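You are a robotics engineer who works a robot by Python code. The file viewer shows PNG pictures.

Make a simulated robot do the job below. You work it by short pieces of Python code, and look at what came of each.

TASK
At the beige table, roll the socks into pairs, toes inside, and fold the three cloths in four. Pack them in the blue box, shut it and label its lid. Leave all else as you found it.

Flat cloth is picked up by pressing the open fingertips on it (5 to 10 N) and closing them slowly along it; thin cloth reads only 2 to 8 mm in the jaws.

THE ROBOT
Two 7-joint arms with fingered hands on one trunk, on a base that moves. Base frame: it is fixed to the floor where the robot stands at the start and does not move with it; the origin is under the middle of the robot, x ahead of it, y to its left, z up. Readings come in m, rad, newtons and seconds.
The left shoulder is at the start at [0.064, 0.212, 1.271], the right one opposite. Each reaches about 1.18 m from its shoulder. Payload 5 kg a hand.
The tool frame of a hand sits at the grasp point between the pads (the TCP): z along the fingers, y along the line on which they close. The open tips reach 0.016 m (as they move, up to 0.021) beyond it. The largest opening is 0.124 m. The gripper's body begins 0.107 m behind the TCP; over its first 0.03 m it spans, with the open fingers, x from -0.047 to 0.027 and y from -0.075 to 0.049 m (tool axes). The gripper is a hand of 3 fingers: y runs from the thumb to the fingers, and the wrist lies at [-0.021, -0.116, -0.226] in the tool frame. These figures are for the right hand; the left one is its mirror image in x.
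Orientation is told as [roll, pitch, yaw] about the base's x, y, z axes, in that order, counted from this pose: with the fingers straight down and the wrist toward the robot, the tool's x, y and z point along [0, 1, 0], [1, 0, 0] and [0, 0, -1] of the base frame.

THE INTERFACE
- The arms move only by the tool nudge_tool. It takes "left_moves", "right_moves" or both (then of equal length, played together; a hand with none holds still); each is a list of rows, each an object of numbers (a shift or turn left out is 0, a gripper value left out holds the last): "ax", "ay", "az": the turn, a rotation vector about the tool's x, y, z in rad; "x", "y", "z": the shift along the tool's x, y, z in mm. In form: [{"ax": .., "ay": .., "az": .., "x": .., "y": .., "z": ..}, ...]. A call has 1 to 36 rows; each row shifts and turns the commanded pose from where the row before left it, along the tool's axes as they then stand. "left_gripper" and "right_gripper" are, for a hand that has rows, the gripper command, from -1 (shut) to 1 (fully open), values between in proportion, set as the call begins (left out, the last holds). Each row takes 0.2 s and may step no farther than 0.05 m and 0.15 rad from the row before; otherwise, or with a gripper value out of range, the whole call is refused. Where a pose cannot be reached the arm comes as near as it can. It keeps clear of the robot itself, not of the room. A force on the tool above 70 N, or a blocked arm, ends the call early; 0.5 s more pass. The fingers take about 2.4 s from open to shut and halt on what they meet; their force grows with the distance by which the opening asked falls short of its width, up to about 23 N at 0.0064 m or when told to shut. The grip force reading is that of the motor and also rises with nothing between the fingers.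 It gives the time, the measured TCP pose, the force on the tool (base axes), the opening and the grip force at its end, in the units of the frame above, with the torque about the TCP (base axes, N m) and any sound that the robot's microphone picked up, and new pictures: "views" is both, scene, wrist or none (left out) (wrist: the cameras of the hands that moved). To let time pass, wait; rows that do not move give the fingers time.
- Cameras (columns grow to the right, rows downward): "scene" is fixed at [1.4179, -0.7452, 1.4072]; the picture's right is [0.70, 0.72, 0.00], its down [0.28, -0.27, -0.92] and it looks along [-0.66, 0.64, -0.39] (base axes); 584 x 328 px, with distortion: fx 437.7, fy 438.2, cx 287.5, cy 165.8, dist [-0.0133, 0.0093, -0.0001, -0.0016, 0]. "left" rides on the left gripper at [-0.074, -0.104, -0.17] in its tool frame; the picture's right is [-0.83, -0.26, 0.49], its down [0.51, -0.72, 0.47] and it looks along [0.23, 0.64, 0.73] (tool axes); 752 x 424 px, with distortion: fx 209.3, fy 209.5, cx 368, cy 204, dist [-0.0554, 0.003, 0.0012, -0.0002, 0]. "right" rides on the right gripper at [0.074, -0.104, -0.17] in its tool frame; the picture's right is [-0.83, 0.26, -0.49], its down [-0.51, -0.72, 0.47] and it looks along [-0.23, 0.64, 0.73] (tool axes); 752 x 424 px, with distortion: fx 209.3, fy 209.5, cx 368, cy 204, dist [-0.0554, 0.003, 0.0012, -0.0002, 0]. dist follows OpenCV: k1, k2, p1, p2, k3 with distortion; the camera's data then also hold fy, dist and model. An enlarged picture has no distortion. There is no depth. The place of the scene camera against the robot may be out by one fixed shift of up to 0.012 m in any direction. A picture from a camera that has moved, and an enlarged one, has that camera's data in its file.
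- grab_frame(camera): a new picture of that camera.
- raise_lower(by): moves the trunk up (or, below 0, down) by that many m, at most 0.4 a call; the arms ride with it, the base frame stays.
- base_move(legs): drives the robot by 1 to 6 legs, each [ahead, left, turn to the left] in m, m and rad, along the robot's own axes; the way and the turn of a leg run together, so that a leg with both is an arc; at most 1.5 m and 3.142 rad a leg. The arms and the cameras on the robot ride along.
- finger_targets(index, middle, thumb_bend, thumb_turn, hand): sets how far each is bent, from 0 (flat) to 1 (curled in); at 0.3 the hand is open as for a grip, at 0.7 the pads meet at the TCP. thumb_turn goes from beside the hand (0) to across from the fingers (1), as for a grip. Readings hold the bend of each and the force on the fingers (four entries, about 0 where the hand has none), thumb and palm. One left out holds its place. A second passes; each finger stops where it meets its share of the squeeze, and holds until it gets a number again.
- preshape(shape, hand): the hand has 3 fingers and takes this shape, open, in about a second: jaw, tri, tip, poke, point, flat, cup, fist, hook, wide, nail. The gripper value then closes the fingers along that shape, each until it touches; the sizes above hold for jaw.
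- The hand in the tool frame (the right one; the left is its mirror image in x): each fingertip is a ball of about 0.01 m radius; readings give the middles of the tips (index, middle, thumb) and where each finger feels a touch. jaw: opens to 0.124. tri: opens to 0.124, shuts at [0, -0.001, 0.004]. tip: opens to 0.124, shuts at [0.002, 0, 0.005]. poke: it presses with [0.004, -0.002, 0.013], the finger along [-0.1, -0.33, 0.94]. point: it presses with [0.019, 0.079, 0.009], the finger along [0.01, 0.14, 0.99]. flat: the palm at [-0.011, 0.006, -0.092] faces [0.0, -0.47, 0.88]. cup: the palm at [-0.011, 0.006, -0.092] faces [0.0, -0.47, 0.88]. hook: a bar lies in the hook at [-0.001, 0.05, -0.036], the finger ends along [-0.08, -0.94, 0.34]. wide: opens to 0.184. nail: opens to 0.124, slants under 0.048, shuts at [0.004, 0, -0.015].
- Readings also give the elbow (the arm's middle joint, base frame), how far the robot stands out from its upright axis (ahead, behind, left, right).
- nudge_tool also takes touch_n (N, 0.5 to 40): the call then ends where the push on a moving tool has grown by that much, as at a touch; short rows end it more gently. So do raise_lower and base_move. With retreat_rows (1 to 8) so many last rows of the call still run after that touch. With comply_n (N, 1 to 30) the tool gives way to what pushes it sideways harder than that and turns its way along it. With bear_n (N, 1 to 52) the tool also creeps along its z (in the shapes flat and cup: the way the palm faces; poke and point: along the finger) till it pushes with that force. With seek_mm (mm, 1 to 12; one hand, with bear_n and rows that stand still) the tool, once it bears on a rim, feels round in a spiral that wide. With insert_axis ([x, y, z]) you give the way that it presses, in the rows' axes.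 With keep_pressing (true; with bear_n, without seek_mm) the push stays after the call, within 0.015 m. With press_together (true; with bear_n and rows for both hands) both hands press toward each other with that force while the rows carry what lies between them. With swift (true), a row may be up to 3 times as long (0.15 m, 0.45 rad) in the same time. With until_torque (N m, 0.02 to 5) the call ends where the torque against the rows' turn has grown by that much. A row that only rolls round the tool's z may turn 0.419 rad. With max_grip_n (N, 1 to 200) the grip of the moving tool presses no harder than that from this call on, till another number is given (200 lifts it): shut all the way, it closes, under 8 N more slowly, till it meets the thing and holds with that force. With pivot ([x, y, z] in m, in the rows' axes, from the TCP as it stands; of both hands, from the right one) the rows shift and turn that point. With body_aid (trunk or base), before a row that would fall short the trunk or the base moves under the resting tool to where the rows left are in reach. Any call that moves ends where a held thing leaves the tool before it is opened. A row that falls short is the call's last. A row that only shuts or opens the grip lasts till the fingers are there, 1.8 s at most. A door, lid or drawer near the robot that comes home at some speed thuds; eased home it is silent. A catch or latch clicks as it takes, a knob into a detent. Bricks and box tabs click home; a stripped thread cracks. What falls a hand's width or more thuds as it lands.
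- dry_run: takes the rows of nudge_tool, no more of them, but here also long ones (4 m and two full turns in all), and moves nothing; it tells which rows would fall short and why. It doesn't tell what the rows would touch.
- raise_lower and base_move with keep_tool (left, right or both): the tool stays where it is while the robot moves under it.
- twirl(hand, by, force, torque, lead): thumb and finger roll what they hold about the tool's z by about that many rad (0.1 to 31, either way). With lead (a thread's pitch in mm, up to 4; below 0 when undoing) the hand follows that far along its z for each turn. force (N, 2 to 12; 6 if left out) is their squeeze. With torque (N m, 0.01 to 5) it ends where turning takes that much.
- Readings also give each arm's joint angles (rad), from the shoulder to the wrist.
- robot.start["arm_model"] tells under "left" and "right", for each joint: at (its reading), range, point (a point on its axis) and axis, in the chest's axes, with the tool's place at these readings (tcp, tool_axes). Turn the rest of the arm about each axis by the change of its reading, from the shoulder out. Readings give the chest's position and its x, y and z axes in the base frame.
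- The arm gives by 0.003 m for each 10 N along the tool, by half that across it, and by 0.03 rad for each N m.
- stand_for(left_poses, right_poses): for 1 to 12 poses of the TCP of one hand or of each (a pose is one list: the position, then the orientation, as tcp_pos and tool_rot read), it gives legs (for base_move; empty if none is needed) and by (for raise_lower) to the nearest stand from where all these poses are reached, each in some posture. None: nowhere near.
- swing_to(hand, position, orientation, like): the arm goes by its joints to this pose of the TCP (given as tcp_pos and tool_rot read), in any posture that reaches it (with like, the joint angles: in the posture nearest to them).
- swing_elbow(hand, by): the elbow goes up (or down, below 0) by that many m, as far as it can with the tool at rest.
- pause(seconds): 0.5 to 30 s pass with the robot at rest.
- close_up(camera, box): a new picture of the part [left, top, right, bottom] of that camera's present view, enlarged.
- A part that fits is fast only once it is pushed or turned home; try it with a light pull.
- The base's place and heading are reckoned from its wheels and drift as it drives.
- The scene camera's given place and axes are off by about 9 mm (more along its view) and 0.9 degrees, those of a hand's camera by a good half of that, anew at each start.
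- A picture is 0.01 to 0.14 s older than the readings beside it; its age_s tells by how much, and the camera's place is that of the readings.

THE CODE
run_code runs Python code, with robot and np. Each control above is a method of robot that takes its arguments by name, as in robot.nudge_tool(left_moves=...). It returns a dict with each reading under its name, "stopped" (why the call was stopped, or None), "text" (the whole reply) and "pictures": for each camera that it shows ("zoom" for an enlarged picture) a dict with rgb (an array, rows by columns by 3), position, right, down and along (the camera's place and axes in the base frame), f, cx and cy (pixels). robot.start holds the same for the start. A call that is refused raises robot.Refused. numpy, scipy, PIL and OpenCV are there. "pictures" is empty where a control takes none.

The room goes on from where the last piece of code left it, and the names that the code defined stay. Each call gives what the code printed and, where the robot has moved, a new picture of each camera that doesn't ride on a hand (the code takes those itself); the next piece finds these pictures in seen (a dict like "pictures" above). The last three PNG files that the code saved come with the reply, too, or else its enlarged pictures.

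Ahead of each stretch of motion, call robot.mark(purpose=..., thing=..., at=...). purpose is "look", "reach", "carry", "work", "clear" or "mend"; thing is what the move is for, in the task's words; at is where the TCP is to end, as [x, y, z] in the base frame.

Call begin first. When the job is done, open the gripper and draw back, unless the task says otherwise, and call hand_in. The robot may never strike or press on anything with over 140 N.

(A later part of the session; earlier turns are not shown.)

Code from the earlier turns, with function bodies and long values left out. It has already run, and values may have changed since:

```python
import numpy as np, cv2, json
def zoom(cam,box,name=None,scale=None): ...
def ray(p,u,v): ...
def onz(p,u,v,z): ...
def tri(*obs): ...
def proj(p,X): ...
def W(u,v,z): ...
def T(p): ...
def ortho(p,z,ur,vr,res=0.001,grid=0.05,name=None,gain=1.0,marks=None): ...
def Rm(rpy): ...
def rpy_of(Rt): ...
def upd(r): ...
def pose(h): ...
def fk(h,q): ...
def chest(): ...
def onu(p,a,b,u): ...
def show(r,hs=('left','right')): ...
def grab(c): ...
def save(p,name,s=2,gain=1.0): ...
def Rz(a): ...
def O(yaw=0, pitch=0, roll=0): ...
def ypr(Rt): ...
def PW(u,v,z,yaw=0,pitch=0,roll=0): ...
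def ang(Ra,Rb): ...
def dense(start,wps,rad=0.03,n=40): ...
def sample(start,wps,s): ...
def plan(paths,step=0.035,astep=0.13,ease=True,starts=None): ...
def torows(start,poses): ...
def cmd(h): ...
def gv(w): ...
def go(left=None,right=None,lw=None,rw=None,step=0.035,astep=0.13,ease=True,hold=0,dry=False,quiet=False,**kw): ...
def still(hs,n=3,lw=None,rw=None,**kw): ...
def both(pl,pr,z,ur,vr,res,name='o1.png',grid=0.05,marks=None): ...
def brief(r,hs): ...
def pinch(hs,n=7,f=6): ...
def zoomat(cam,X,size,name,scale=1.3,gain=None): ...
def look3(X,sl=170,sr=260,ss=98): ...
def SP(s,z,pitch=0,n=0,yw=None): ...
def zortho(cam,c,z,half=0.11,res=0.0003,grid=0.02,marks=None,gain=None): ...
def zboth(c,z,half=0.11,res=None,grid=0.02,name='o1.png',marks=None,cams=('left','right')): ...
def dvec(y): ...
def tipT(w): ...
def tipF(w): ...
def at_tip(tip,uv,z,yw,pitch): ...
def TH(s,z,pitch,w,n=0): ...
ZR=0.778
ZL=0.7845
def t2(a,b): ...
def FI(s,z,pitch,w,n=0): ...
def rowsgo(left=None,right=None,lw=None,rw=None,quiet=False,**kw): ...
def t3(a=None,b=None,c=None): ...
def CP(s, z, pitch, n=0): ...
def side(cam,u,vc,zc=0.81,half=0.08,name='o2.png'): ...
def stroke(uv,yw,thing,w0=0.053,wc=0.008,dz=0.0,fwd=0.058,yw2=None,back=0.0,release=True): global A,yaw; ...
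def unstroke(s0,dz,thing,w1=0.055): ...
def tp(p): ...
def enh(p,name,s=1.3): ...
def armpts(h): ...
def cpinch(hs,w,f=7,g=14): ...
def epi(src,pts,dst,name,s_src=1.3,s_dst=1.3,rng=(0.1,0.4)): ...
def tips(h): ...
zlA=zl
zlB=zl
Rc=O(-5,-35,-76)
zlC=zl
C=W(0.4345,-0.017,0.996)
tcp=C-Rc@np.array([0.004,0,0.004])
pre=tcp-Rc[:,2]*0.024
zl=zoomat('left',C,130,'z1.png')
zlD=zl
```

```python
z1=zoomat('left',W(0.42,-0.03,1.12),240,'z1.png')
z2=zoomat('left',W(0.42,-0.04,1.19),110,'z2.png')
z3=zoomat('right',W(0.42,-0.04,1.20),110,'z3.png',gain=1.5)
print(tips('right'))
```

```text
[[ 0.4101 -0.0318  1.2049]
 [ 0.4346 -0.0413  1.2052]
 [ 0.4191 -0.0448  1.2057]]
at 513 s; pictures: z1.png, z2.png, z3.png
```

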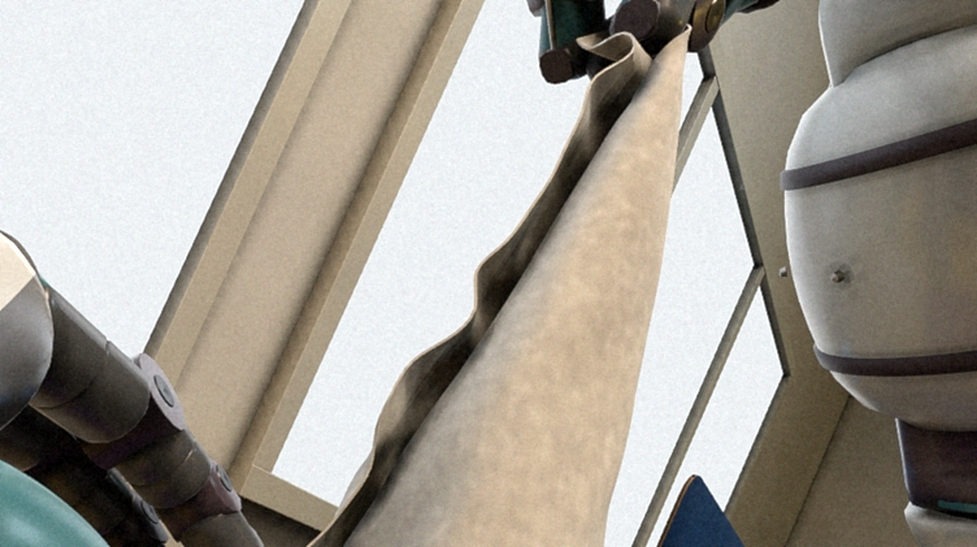

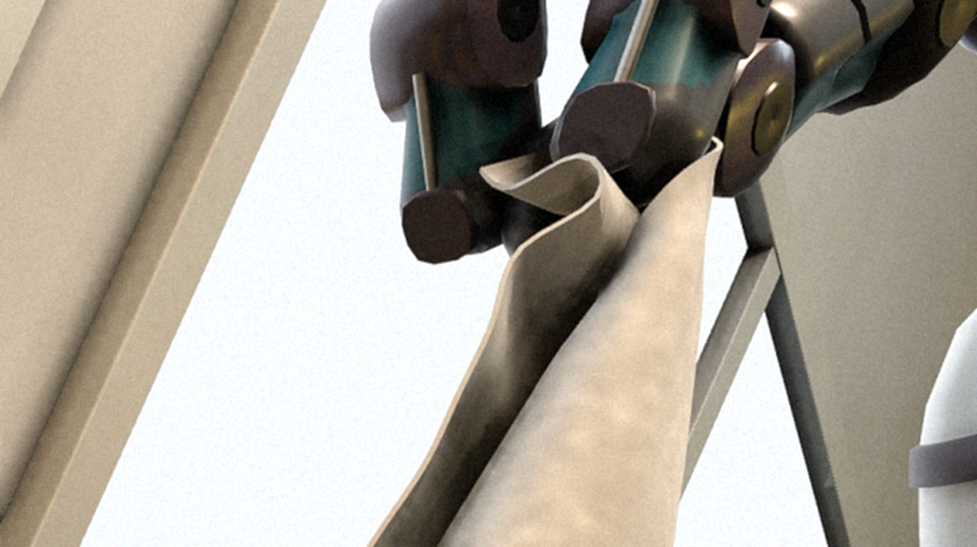

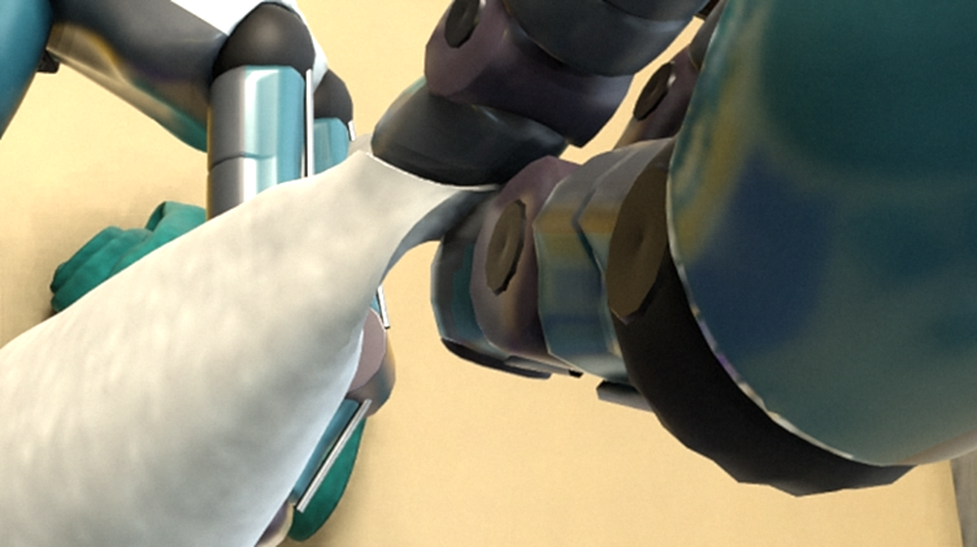

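```python
tip,e=tri((zlB,497/1.3,268/1.3),(zlD,367/1.3,302/1.3),(zlA,525/1.3,165/1.3)); print(T(tip),e)
o,d=ray(zlD,367/1.3,302/1.3); d/=np.linalg.norm(d); tip=o+d*((tip-o)@d); print('tip',T(tip))
b,e=tri((zlB,607/1.3,308/1.3),(zlD,550/1.3,250/1.3)); print('bend',T(b),e)
o,d=ray(zlD,550/1.3,250/1.3); d/=np.linalg.norm(d); b=o+d*((b-o)@d)
e1=(b-tip)/np.linalg.norm(b-tip)
o,d=ray(zlD,555/1.3,380/1.3); t=((tip-o)@e1)/(d@e1); q=o+t*d; e2=(q-tip); print('e2 len',np.linalg.norm(e2)); e2/=np.linalg.norm(e2)
n=np.cross(e1,e2); print(T(e1),T(e2),T(n))
C=tip+0.0115*(e1+e2); print('C',T(C),proj(zlD,C)*1.3)
print('in tool',pose('left')[1].T@(C-pose('left')[0]),pose('left')[1].T@e1,pose('left')[1].T@e2)
r=go(left=[PW(0.54,-0.02,1.02,-25,-20,-55),PW(0.65,-0.04,1.09,-65,0,-20),PW(0.70,-0.05,1.14,-90,0,0)],right=[PW(0.44,-0.04,1.20,83,-7,0),PW(0.465,-0.045,1.17,87,-3,0),PW(0.485,-0.05,1.14,90,0,0)],dry=True)
```

```text
[ 0.4437 -0.0075  0.9886] [0.002, 0.0048, 0.0036]
tip [ 0.4448 -0.0054  0.9845]
bend [ 0.4237 -0.0143  1.0049] [0.0014, 0.0014]
e2 len 0.08678200701408571
[-0.6957 -0.2804  0.6613] [ 0.2176 -0.9597 -0.178 ] [0.6846 0.02   0.7287]
C [ 0.4393 -0.0196  0.9901] [[466.5082 296.0097]]
in tool [0.012  0.0008 0.0319] [-0.9794 -0.1663  0.1145] [0.0898 0.1494 0.9847]
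16 rows: every row is in reach
left fingertips at the last pose, as now bent (base frame): [[0.417, 0.558, 1.136], [0.428, 0.579, 1.136], [0.375, 0.592, 1.138]]
right fingertips at the last pose, as now bent (base frame): [[0.28, 0.386, 1.135], [0.297, 0.406, 1.136], [0.296, 0.39, 1.137]]
at 513 s; pictures: scene
```

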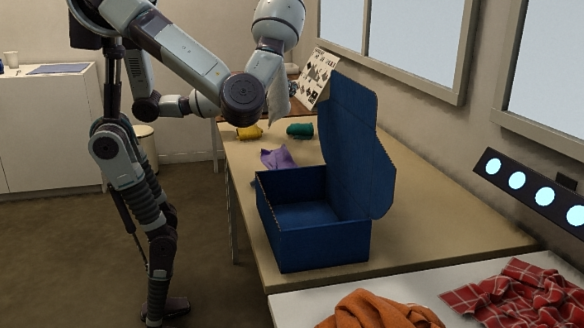

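```python
p,Rr=pose('left')
tcp=p+Rr@np.array([0.008,0.002,0.028])
r=go(left=[(tcp,Rc)],step=0.012)
zl=zoomat('left',tcp,130,'z1.png'); zlE=zl
print(proj(zl,tip)*1.3)
```

```text
t=513.8 stopped=None
 left: [ 0.4386 -0.0171  0.9948] ypr=[ -4.9 -34.9 -76.2] F=[ 2.2 -1.7 -1.2] w=0.0314 gf=0.1 ff=[0.0, 0.0, 0.1, 0.0, 0.1, 0.0] elb=[-0.08  0.33  0.91] q=[ 0.12  0.25 -0.22  1.85  1.88 -0.71 -0.55] 
  err left [ 0.7 -0.5  0.1] 0.2
[[368.9105 307.6365]]
at 514 s; pictures: scene, z1.png
```

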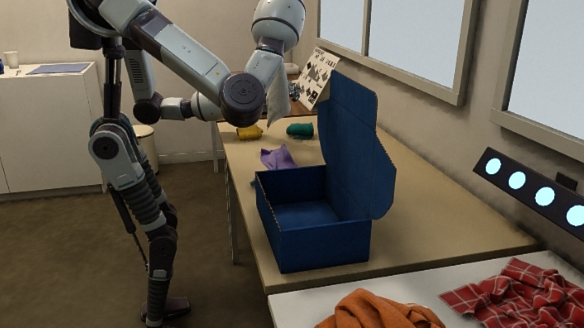

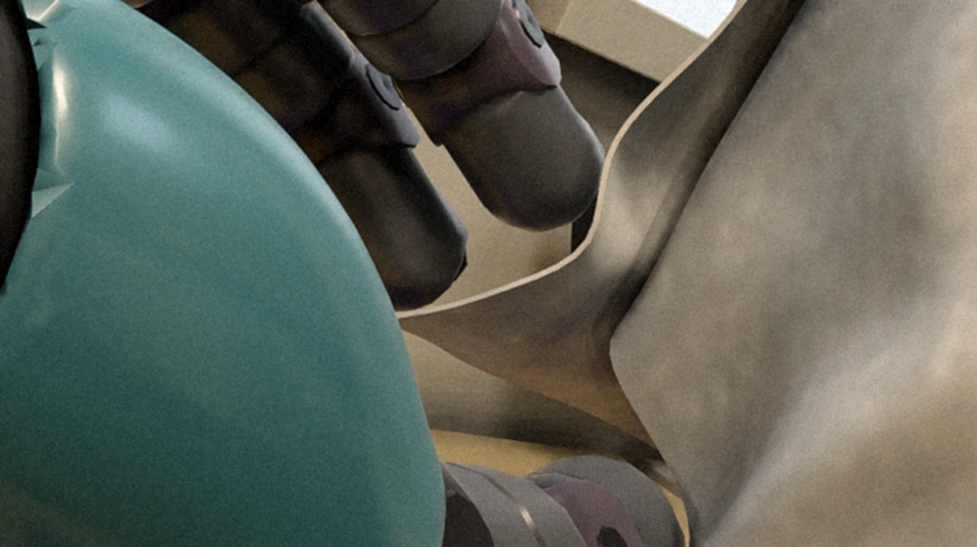

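```python
r=still(['left'],4,lw=0.0,max_grip_n=16)
zl=zoomat('left',tcp,130,'z1.png')
```

```text
t=516.5 stopped=None
 left: [ 0.4381 -0.017   0.9952] ypr=[ -5.  -34.9 -76.1] F=[ 2.  -1.7 -1. ] w=0.0 gf=16.0 ff=[0.0, 0.1, 0.0, 0.1, 0.0, 0.0] elb=[-0.08  0.33  0.91] q=[ 0.12  0.25 -0.22  1.85  1.88 -0.71 -0.55]
at 517 s; pictures: scene, z1.png
```

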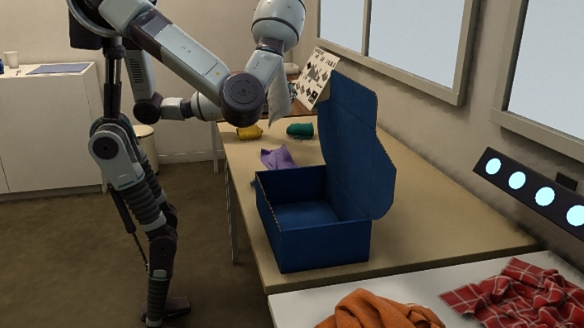

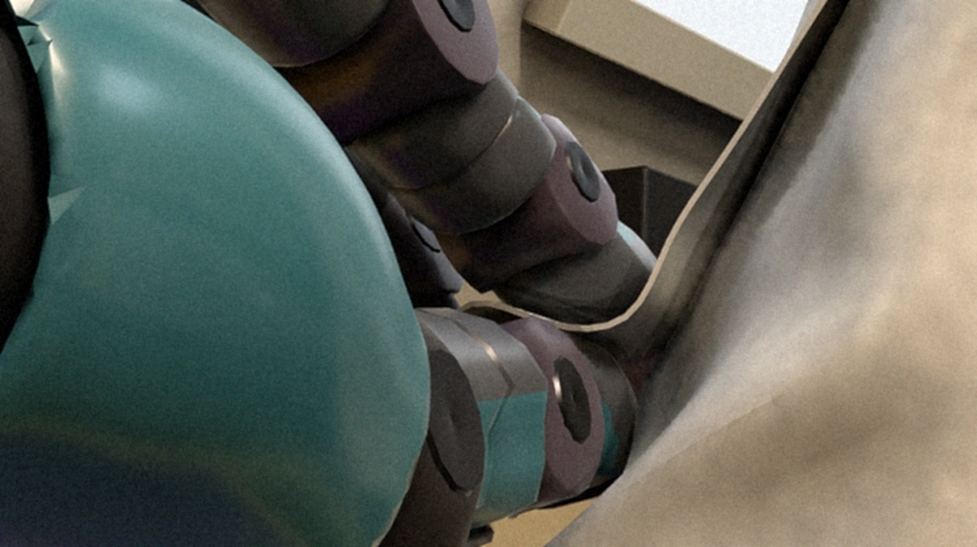

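```python
robot.mark(purpose='work',thing='white cloth',at=list(W(0.70,-0.05,1.14)))
r=go(left=[PW(0.54,-0.02,1.025,-25,-20,-55),PW(0.65,-0.04,1.09,-65,0,-20),PW(0.70,-0.05,1.14,-90,0,0)],right=[PW(0.44,-0.04,1.20,83,-7,0),PW(0.465,-0.045,1.17,87,-3,0),PW(0.485,-0.05,1.14,90,0,0)],step=0.025,astep=0.12)
zl,zr,zs=look3(W(0.59,-0.05,1.03),500,500,160)
```

```text
t=521.4 stopped=None
 left: [ 0.6998 -0.049   1.141 ] ypr=[-89.7   0.1   0.2] F=[-0.5 -0.7 -0.8] w=0.0 gf=16.0 ff=[0.0, 0.1, 0.1, 0.0, 0.1, 0.0] elb=[0.35 0.28 1.24] q=[ 1.39  0.19 -0.85  1.02  1.44 -1.51 -0.9 ]
 right: [ 0.486  -0.0503  1.1398] ypr=[90.  -0.4 -0.2] F=[ 2.1  1.2 -0.4] w=0.0 gf=15.5 ff=[0.0, 0.0, 0.0, 0.0, 0.0, 0.1] elb=[ 0.24 -0.43  1.12] q=[ 1.02  0.52 -0.6   1.85  1.44 -1.66 -0.56] 
  err left [-0.2  1.   1. ] 0.4
  err right [ 1.  -0.3 -0.2] 0.4
at 524 s; pictures: scene, z1.png, z2.png, z3.png
```

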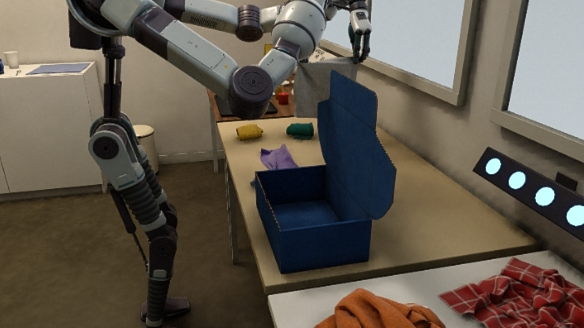

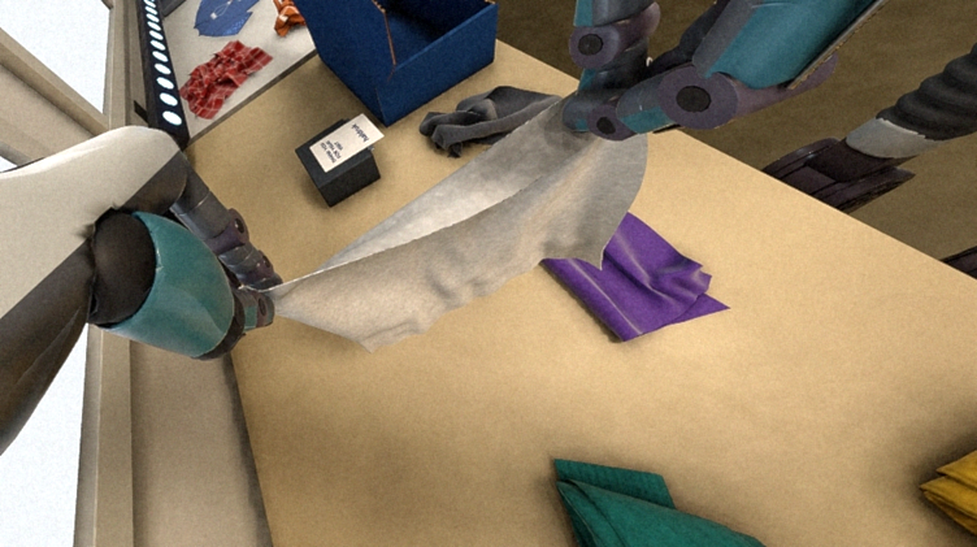

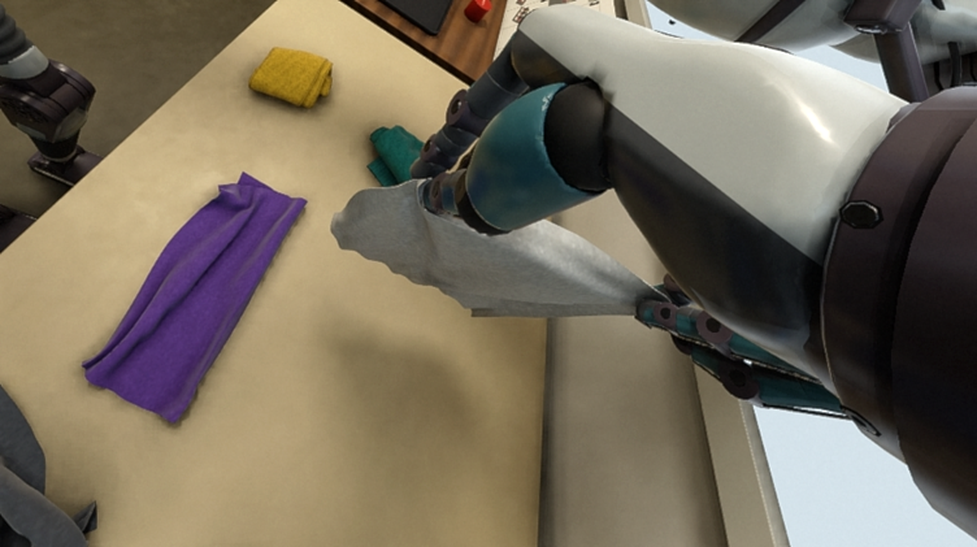

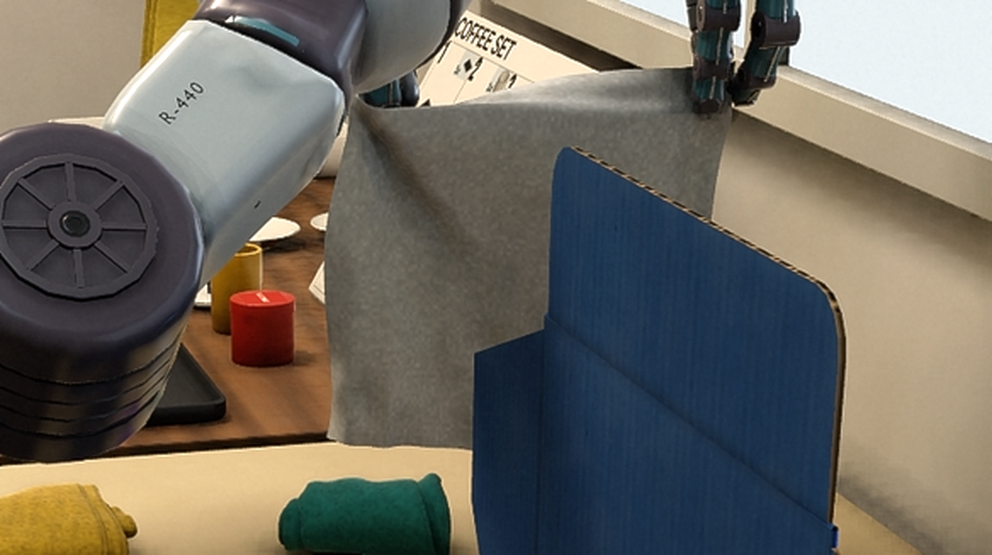

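```python
print(t2((603,268),(335,242)),t2((372,350),(472,316)))
def LP(v,z,sp=0.226,uR=0.485,pl=0,pr=0,rr=-25,dz=0.006):
    return PW(uR+sp,v,z+dz,-90,pl,0),PW(uR,v,z,90,pr,rr)
path=[LP(-0.11,1.06),LP(-0.05,0.98),LP(0.09,0.88),LP(0.0,0.86,pl=10,pr=-10),LP(-0.07,0.805,pl=25,pr=-25)]
r=go(left=[p[0] for p in path],right=[p[1] for p in path],dry=True)
print(armpts('right'))
```

```text
(array([ 0.4677, -0.0283,  0.9287]), [0.0178, 0.0178]) (array([ 0.6784, -0.0406,  0.8962]), [0.0053, 0.0053])
18 rows: left hand would fall short: row 18 (row 18: the arm is stretched; short by 0.017 m and 0.052 rad; the last pose is in reach with the trunk moved by -0.1 m; with body_aid the robot looks for a place from which the rows are in reach)
left fingertips at the last pose, as now bent (base frame): [[0.419, 0.567, 0.803], [0.428, 0.59, 0.807], [0.416, 0.581, 0.811]]
right fingertips at the last pose, as now bent (base frame): [[0.296, 0.379, 0.798], [0.316, 0.394, 0.807], [0.311, 0.381, 0.801]]
[[-0.1034 -0.124   1.3728]
 [-0.1032 -0.2077  1.3728]
 [-0.0077 -0.2784  1.2922]
 [ 0.2418 -0.4255  1.1203]
 [ 0.3471 -0.3511  1.1882]
 [ 0.5066 -0.1674  1.3644]
 [ 0.5067 -0.134   1.3208]]
at 524 s; pictures: scene
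```

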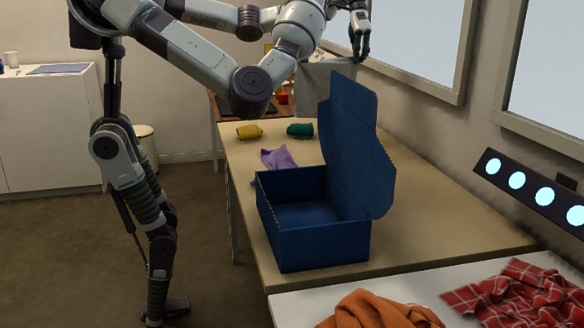

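```python
def LP(v,z,sp=0.226,uR=0.478,pl=0,pr=0,rr=-25,rl=0,dz=0.006):
    return PW(uR+sp,v,z+dz,-90,pl,rl),PW(uR,v,z,90,pr,rr)
for pl,rl in [(25,5),(20,5),(20,10),(30,10)]:
    path=[LP(-0.11,1.06),LP(-0.05,0.98),LP(0.09,0.88),LP(0.0,0.86,pl=10,pr=-10),LP(-0.075,0.80,pl=pl,pr=-25,rl=rl)]
    print(pl,rl); r=go(left=[p[0] for p in path],right=[p[1] for p in path],dry=True)
```

```text
25 5
18 rows: every row is in reach
left fingertips at the last pose, as now bent (base frame): [[0.42, 0.559, 0.797], [0.43, 0.582, 0.803], [0.417, 0.573, 0.806]]
right fingertips at the last pose, as now bent (base frame): [[0.297, 0.37, 0.793], [0.317, 0.385, 0.803], [0.312, 0.372, 0.796]]
20 5
18 rows: every row is in reach
left fingertips at the last pose, as now bent (base frame): [[0.42, 0.559, 0.798], [0.43, 0.582, 0.803], [0.417, 0.573, 0.805]]
right fingertips at the last pose, as now bent (base frame): [[0.297, 0.37, 0.793], [0.317, 0.385, 0.803], [0.312, 0.372, 0.796]]
20 10
18 rows: every row is in reach
left fingertips at the last pose, as now bent (base frame): [[0.42, 0.559, 0.797], [0.43, 0.581, 0.805], [0.417, 0.573, 0.806]]
right fingertips at the last pose, as now bent (base frame): [[0.297, 0.37, 0.793], [0.317, 0.385, 0.803], [0.312, 0.372, 0.796]]
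30 10
18 rows: every row is in reach
left fingertips at the last pose, as now bent (base frame): [[0.419, 0.56, 0.797], [0.43, 0.581, 0.805], [0.417, 0.573, 0.807]]
right fingertips at the last pose, as now bent (base frame): [[0.297, 0.37, 0.793], [0.317, 0.385, 0.803], [0.312, 0.372, 0.796]]
at 524 s; pictures: scene
```

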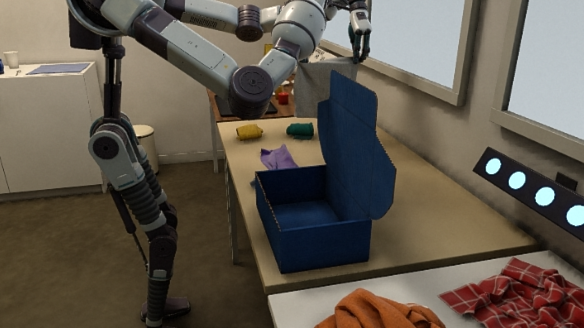

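```python
robot.mark(purpose='work',thing='white cloth',at=list(W(0.478,-0.115,1.04)))
a,b=LP(-0.115,1.04)
r=go(left=[a],right=[b],step=0.02,astep=0.08)
zl,zr,zs=look3(W(0.59,-0.115,0.93),420,420,160)
print(armpts('right'))
```

```text
t=525.6 stopped=None
 left: [ 0.7035 -0.1151  1.0462] ypr=[-90.    0.1   0. ] F=[-2.  -0.8 -0.9] w=0.0 gf=15.8 ff=[0.0, 0.0, 0.1, 0.0, 0.0, 0.1] elb=[0.35 0.23 1.21] q=[ 1.33  0.08 -0.91  0.88  1.39 -1.38 -0.97]
 right: [ 0.4784 -0.1144  1.0411] ypr=[ 90.4   0.1 -25.1] F=[3.8 1.8 1.3] w=0.0 gf=16.6 ff=[0.1, 0.1, 0.0, 0.1, 0.0, 0.1] elb=[ 0.11 -0.51  1.07] q=[ 0.68  0.72 -0.53  2.1   1.16 -1.3  -0.87] 
  err left [-0.5 -0.1  0.2] 0.1
  err right [0.4 0.6 1.1] 0.4
[[-0.1035 -0.1238  1.3729]
 [-0.1032 -0.2075  1.373 ]
 [-0.0483 -0.3024  1.2803]
 [ 0.1127 -0.5102  1.0698]
 [ 0.2249 -0.4301  1.1169]
 [ 0.4032 -0.231   1.254 ]
 [ 0.4215 -0.1979  1.2141]]
at 528 s; pictures: scene, z1.png, z2.png, z3.png
```

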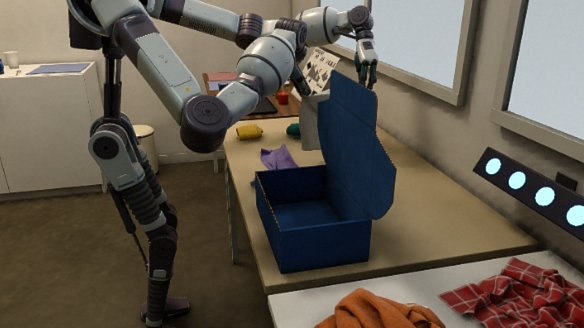

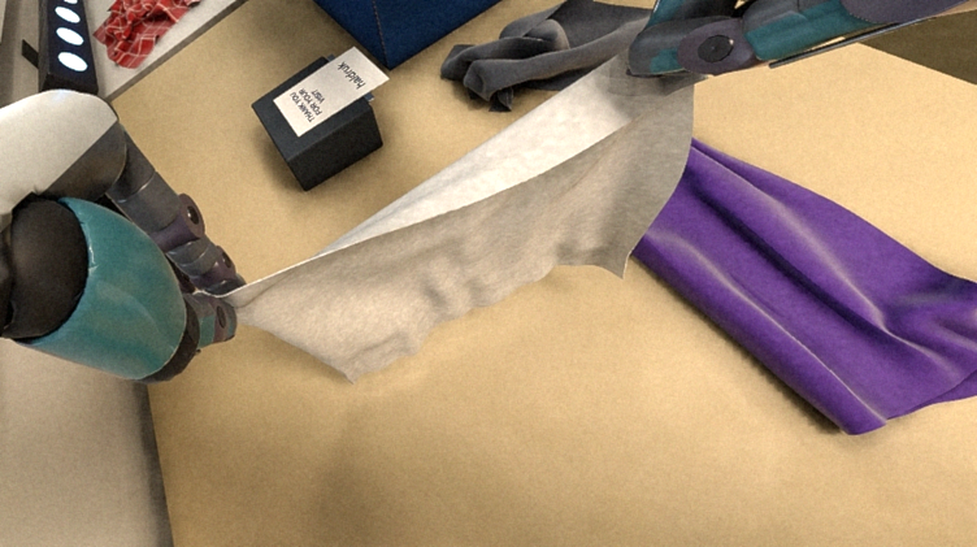

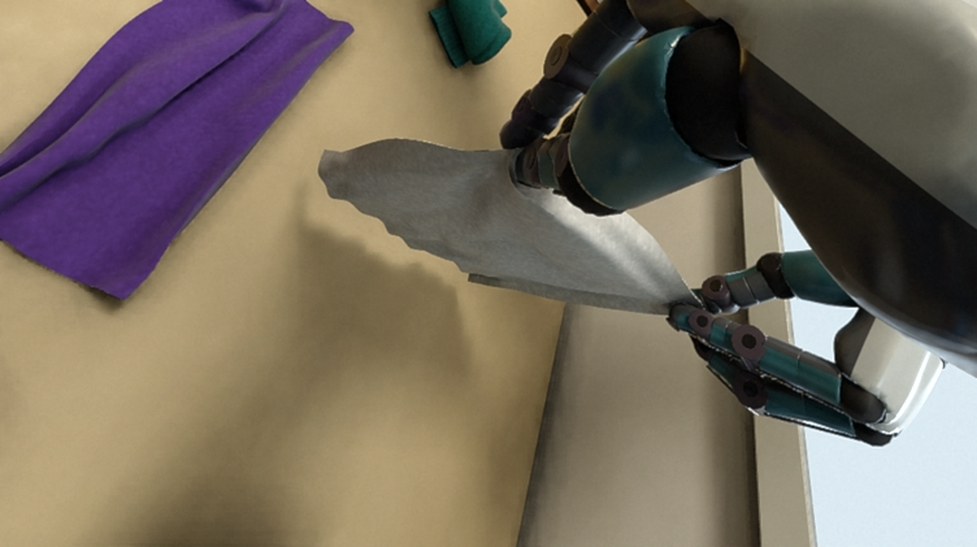

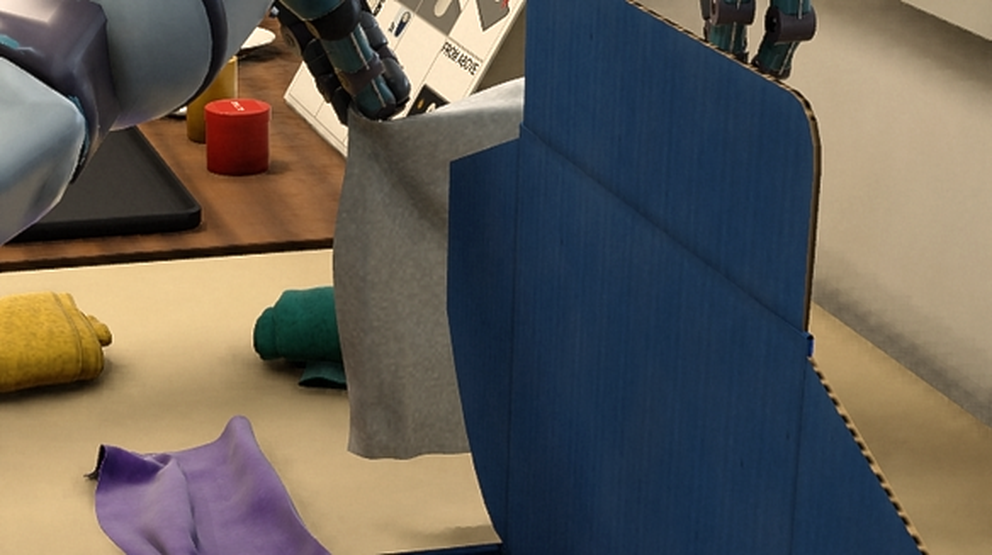

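```python
print(t3((622,277),(325,152),(348,452)),t2((352,381),(469,279)))
epi(zr,[(600,210),(640,232),(665,262),(690,285)],zl,'z1.png',rng=(0.2,0.4))
z2=zoomat('left',pose('right')[0],110,'z2.png')
z3=zoomat('right',pose('left')[0],110,'z3.png')
```

```text
(array([ 0.4836, -0.0883,  0.8218]), [0.013, 0.0085, 0.0195]) (array([ 0.6908, -0.1009,  0.8022]), [0.0046, 0.0046])
at 528 s; pictures: z1.png, z2.png, z3.png
```

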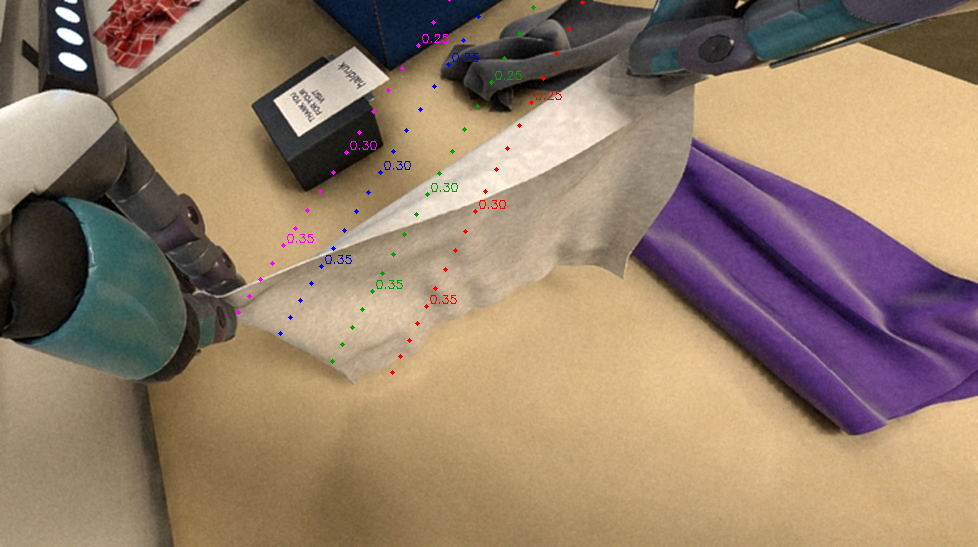

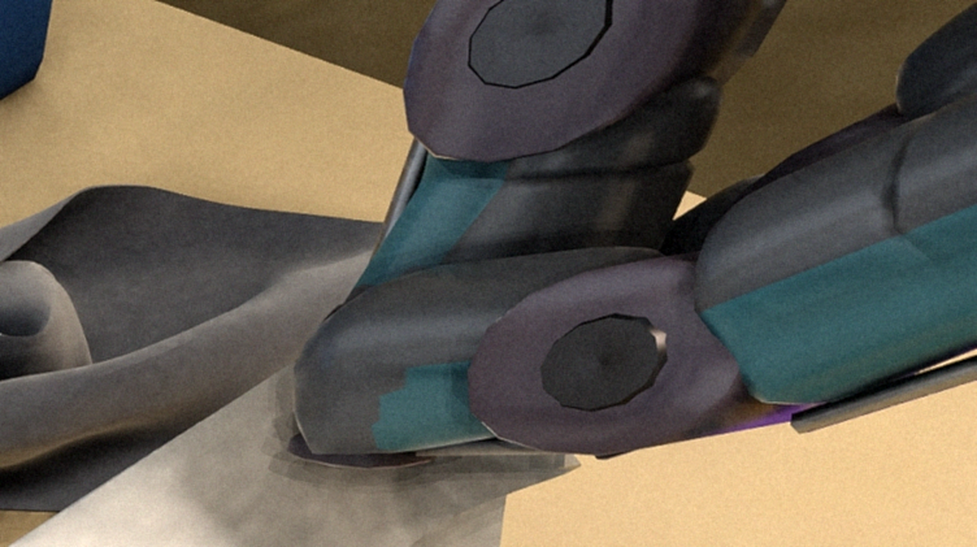

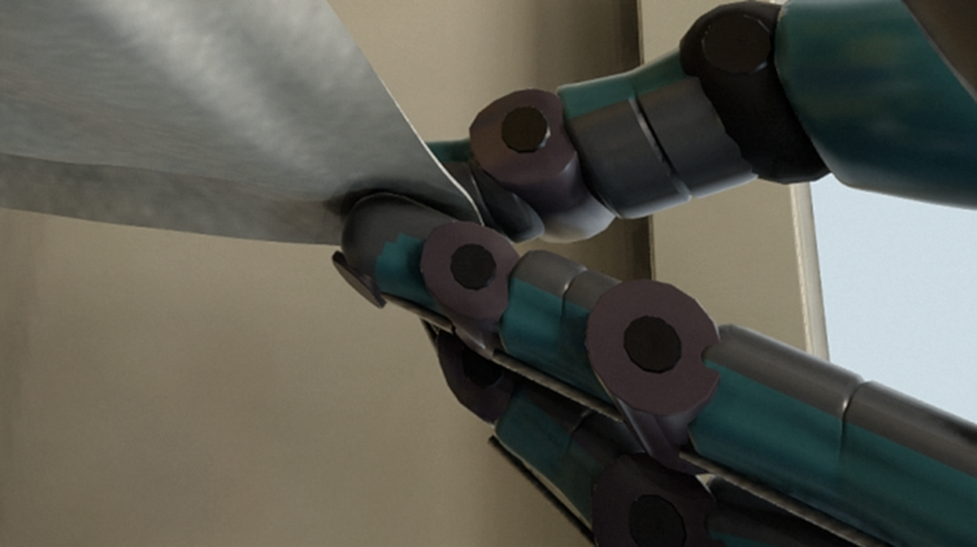

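```python
path=[LP(-0.075,1.005,sp=0.232),LP(0.01,0.94,sp=0.234),LP(0.085,0.885,sp=0.234)]
r=go(left=[p[0] for p in path],right=[p[1] for p in path],step=0.016,astep=0.08)
zl,zr,zs=look3(W(0.59,0.0,0.80),420,420,160)
```

```text
t=531.6 stopped=None
 left: [0.7119 0.0844 0.8894] ypr=[-90.   -0.4  -0.1] F=[-5.6 -1.3 -0.8] w=0.0 gf=16.0 ff=[0.0, 0.0, 0.0, 0.1, 0.1, 0.0] elb=[0.31 0.32 1.15] q=[ 1.17  0.27 -0.84  0.79  1.44 -1.36 -1.32]
 right: [0.4793 0.0833 0.8845] ypr=[ 90.    0.2 -25.4] F=[7.2 2.3 1.2] w=0.0 gf=15.7 ff=[0.0, 0.0, 0.1, 0.0, 0.0, 0.0] elb=[ 0.13 -0.36  0.98] q=[ 0.63  0.38 -0.81  1.88  0.73 -1.14 -0.8 ] 
  err left [-0.1 -0.6 -1.6] 0.4
  err right [ 1.3 -1.7 -0.5] 0.4
at 532 s; pictures: scene, z1.png, z2.png, z3.png
```

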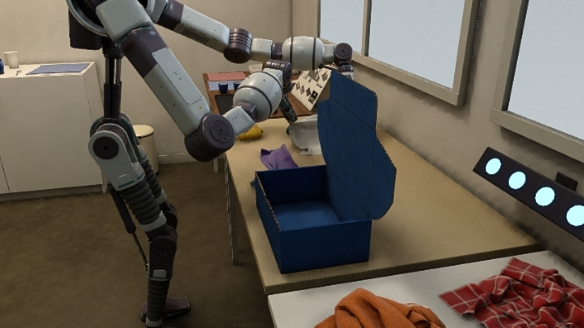

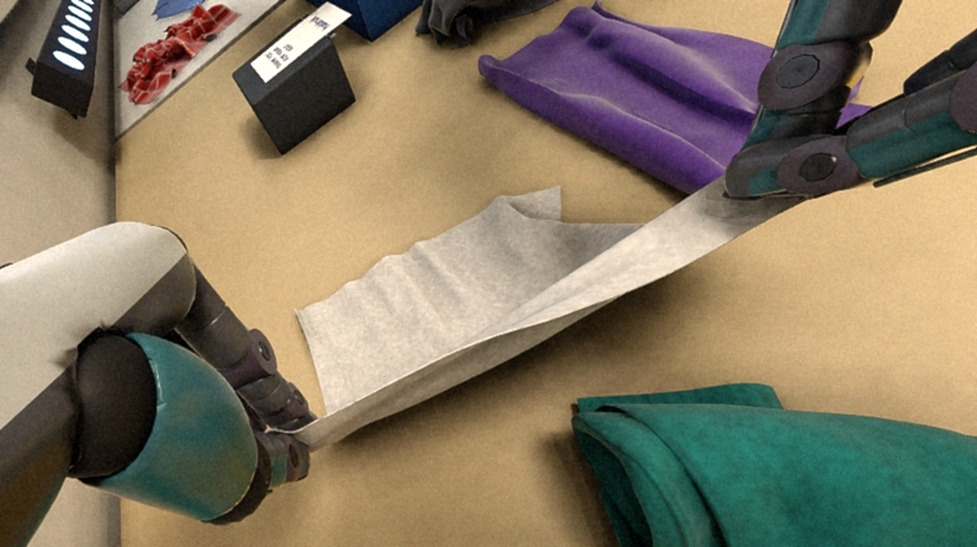

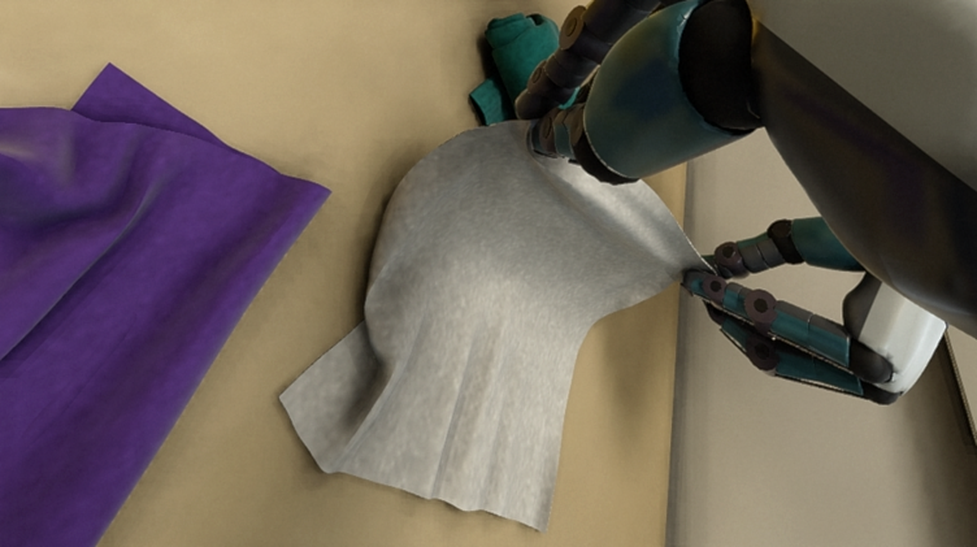

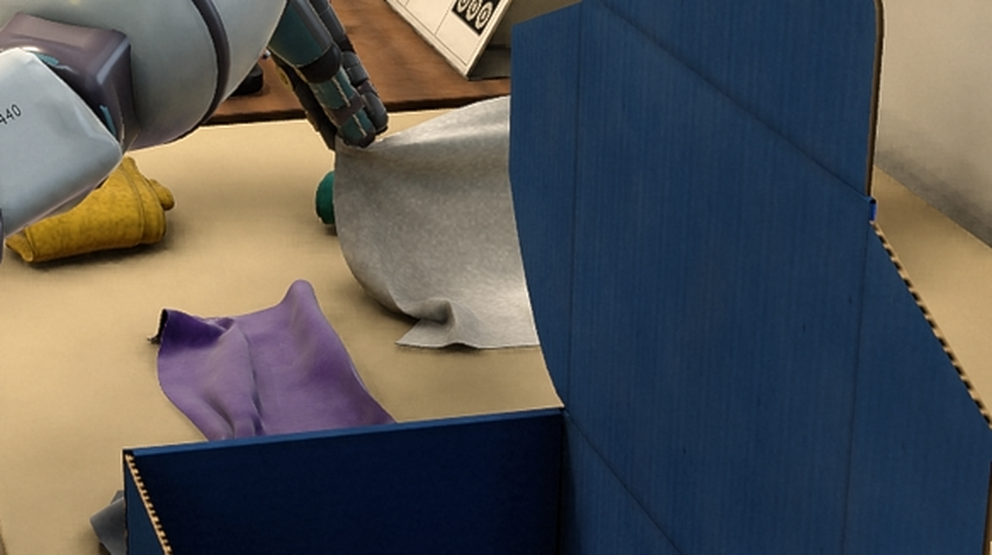

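```python
for nm,p,z,pts in [('L',zl,ZL+0.002,[(560,186),(497,197),(562,222),(297,310),(420,243)]),('R',zr,ZR+0.002,[(280,398),(325,472),(545,532),(365,322),(435,499)])]:
    print(nm,[T(onz(p,a/1.3,b/1.3,z)).round(3)[:2] for a,b in pts])
zboth((0.59,-0.01),0.783,half=0.15)
```

```text
L [array([ 0.478, -0.039]), array([ 0.512, -0.064]), array([ 0.497, -0.01 ]), array([ 0.7  , -0.075]), array([ 0.579, -0.065])]
R [array([ 0.478, -0.046]), array([ 0.516, -0.066]), array([ 0.707, -0.078]), array([ 0.501, -0.011]), array([ 0.592, -0.07 ])]
at 532 s; pictures: o1.png
```

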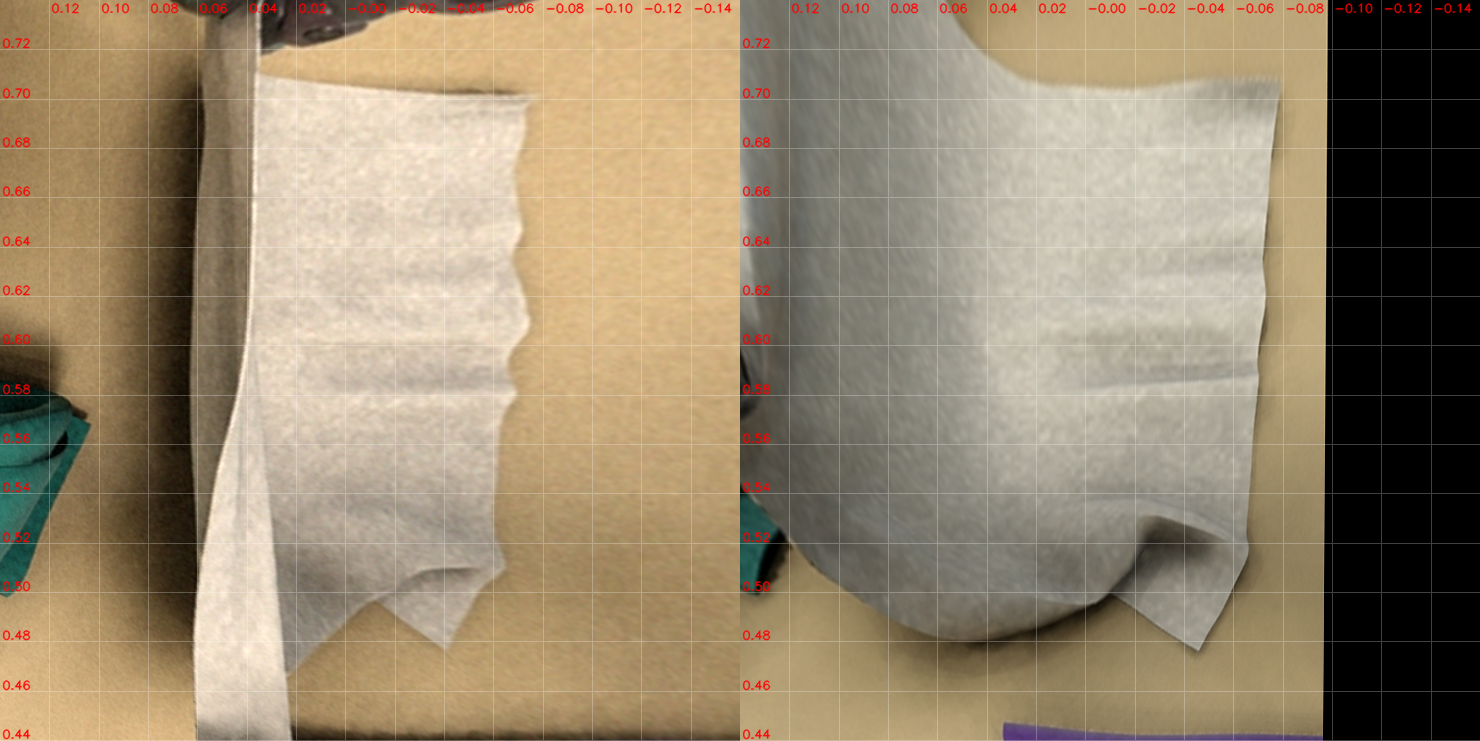

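```python
robot.mark(purpose='mend',thing='white cloth',at=list(W(0.478,-0.02,0.995)))
path=[LP(0.03,0.94,sp=0.23),LP(-0.02,0.995,sp=0.229)]
r=go(left=[p[0] for p in path],right=[p[1] for p in path],step=0.02,astep=0.08)
zl,zr,zs=look3(W(0.56,-0.04,0.82),300,300,130)
```

```text
t=533.8 stopped=None
 left: [ 0.7068 -0.0209  1.    ] ypr=[-90.    0.1  -0.1] F=[-3.9 -0.7 -0.9] w=0.0 gf=16.0 ff=[0.0, 0.0, 0.0, 0.0, 0.0, 0.1] elb=[0.33 0.29 1.18] q=[ 1.26  0.2  -0.88  0.93  1.42 -1.4  -1.07]
 right: [ 0.4775 -0.0197  0.9935] ypr=[ 90.2  -0.2 -24.7] F=[5.5 1.9 0.6] w=0.0 gf=16.2 ff=[0.1, 0.0, 0.0, 0.0, 0.1, 0.0] elb=[ 0.14 -0.44  1.03] q=[ 0.69  0.56 -0.66  2.06  0.96 -1.29 -0.79] 
  err left [-0.2 -0.9 -1. ] 0.2
  err right [-0.5  0.3 -1.5] 0.4
at 534 s; pictures: scene, z1.png, z2.png, z3.png
```

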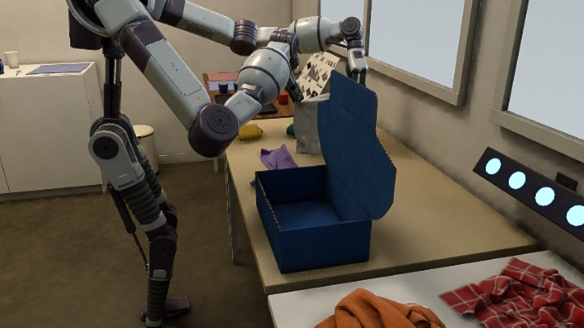

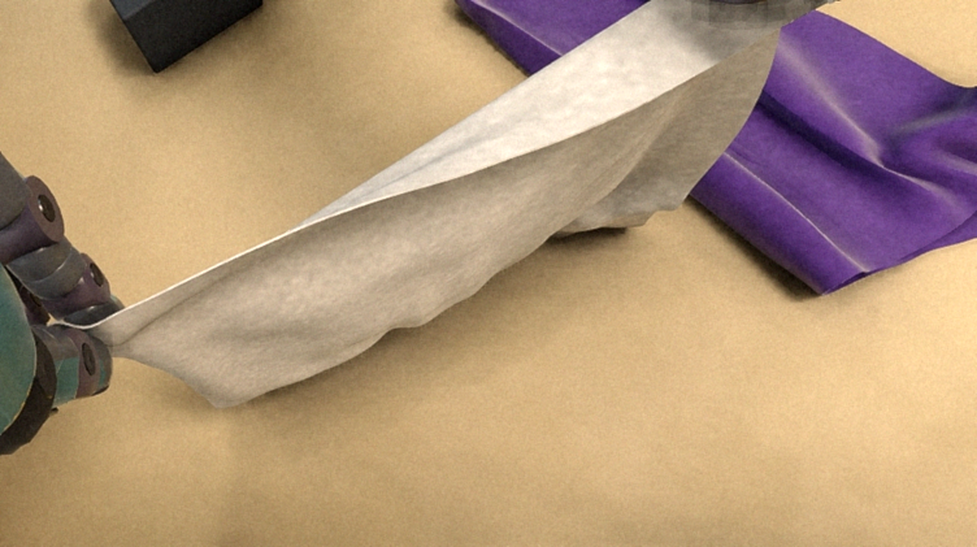

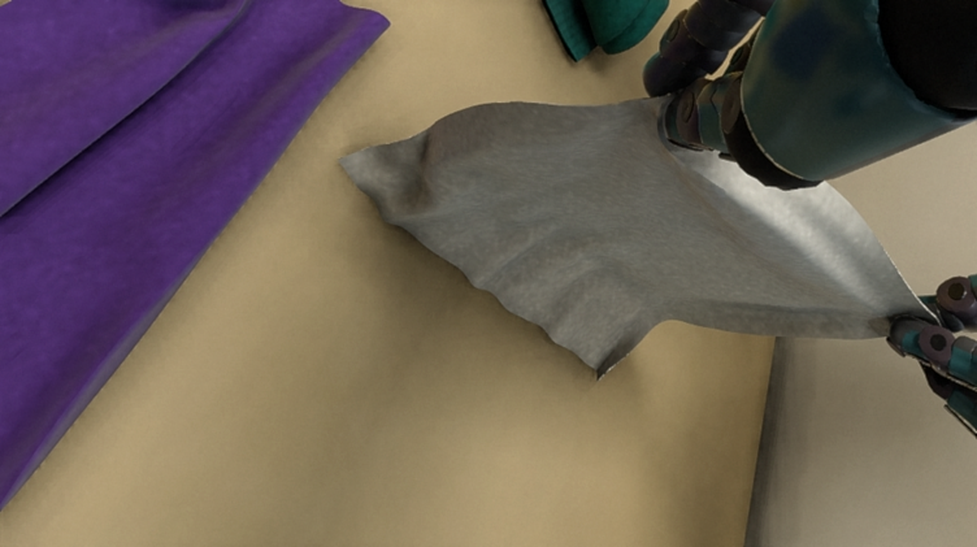

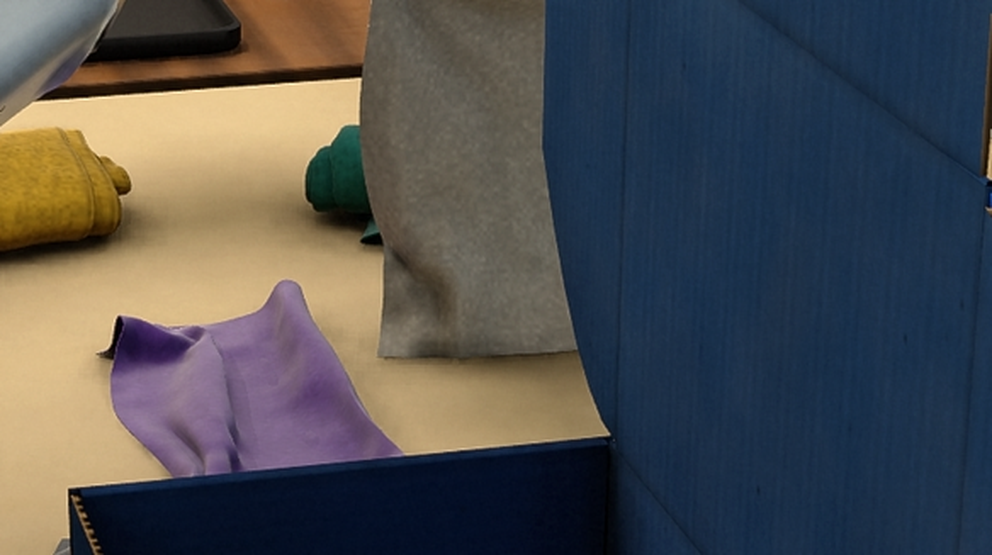

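```python
robot.mark(purpose='work',thing='white cloth',at=list(W(0.478,0.095,0.90)))
path=[LP(0.015,0.99,sp=0.229,rr=-38),LP(0.06,0.945,sp=0.229,rr=-38),LP(0.098,0.905,sp=0.229,rr=-38)]
r=go(left=[p[0] for p in path],right=[p[1] for p in path],step=0.016,astep=0.08)
zl,zr,zs=look3(W(0.58,0.02,0.80),400,400,130)
```

```text
t=536.7 stopped=None
 left: [0.7075 0.0985 0.9129] ypr=[-90.    0.1  -0.1] F=[-1.  -0.6 -0.8] w=0.0 gf=16.0 ff=[0.0, 0.0, 0.1, 0.0, 0.0, 0.0] elb=[0.3  0.34 1.15] q=[ 1.18  0.32 -0.85  0.87  1.46 -1.38 -1.28]
 right: [0.4787 0.0979 0.9056] ypr=[ 89.4   0.3 -37.7] F=[2.6 2.  1.6] w=0.0 gf=16.2 ff=[0.0, 0.0, 0.0, 0.0, 0.0, 0.1] elb=[ 0.1  -0.36  0.97] q=[ 0.57  0.37 -0.83  1.97  0.5  -1.06 -0.8 ] 
  err left [0.5 0.5 1.9] 0.2
  err right [ 0.7 -0.1  0.6] 0.7
at 537 s; pictures: scene, z1.png, z2.png, z3.png
```

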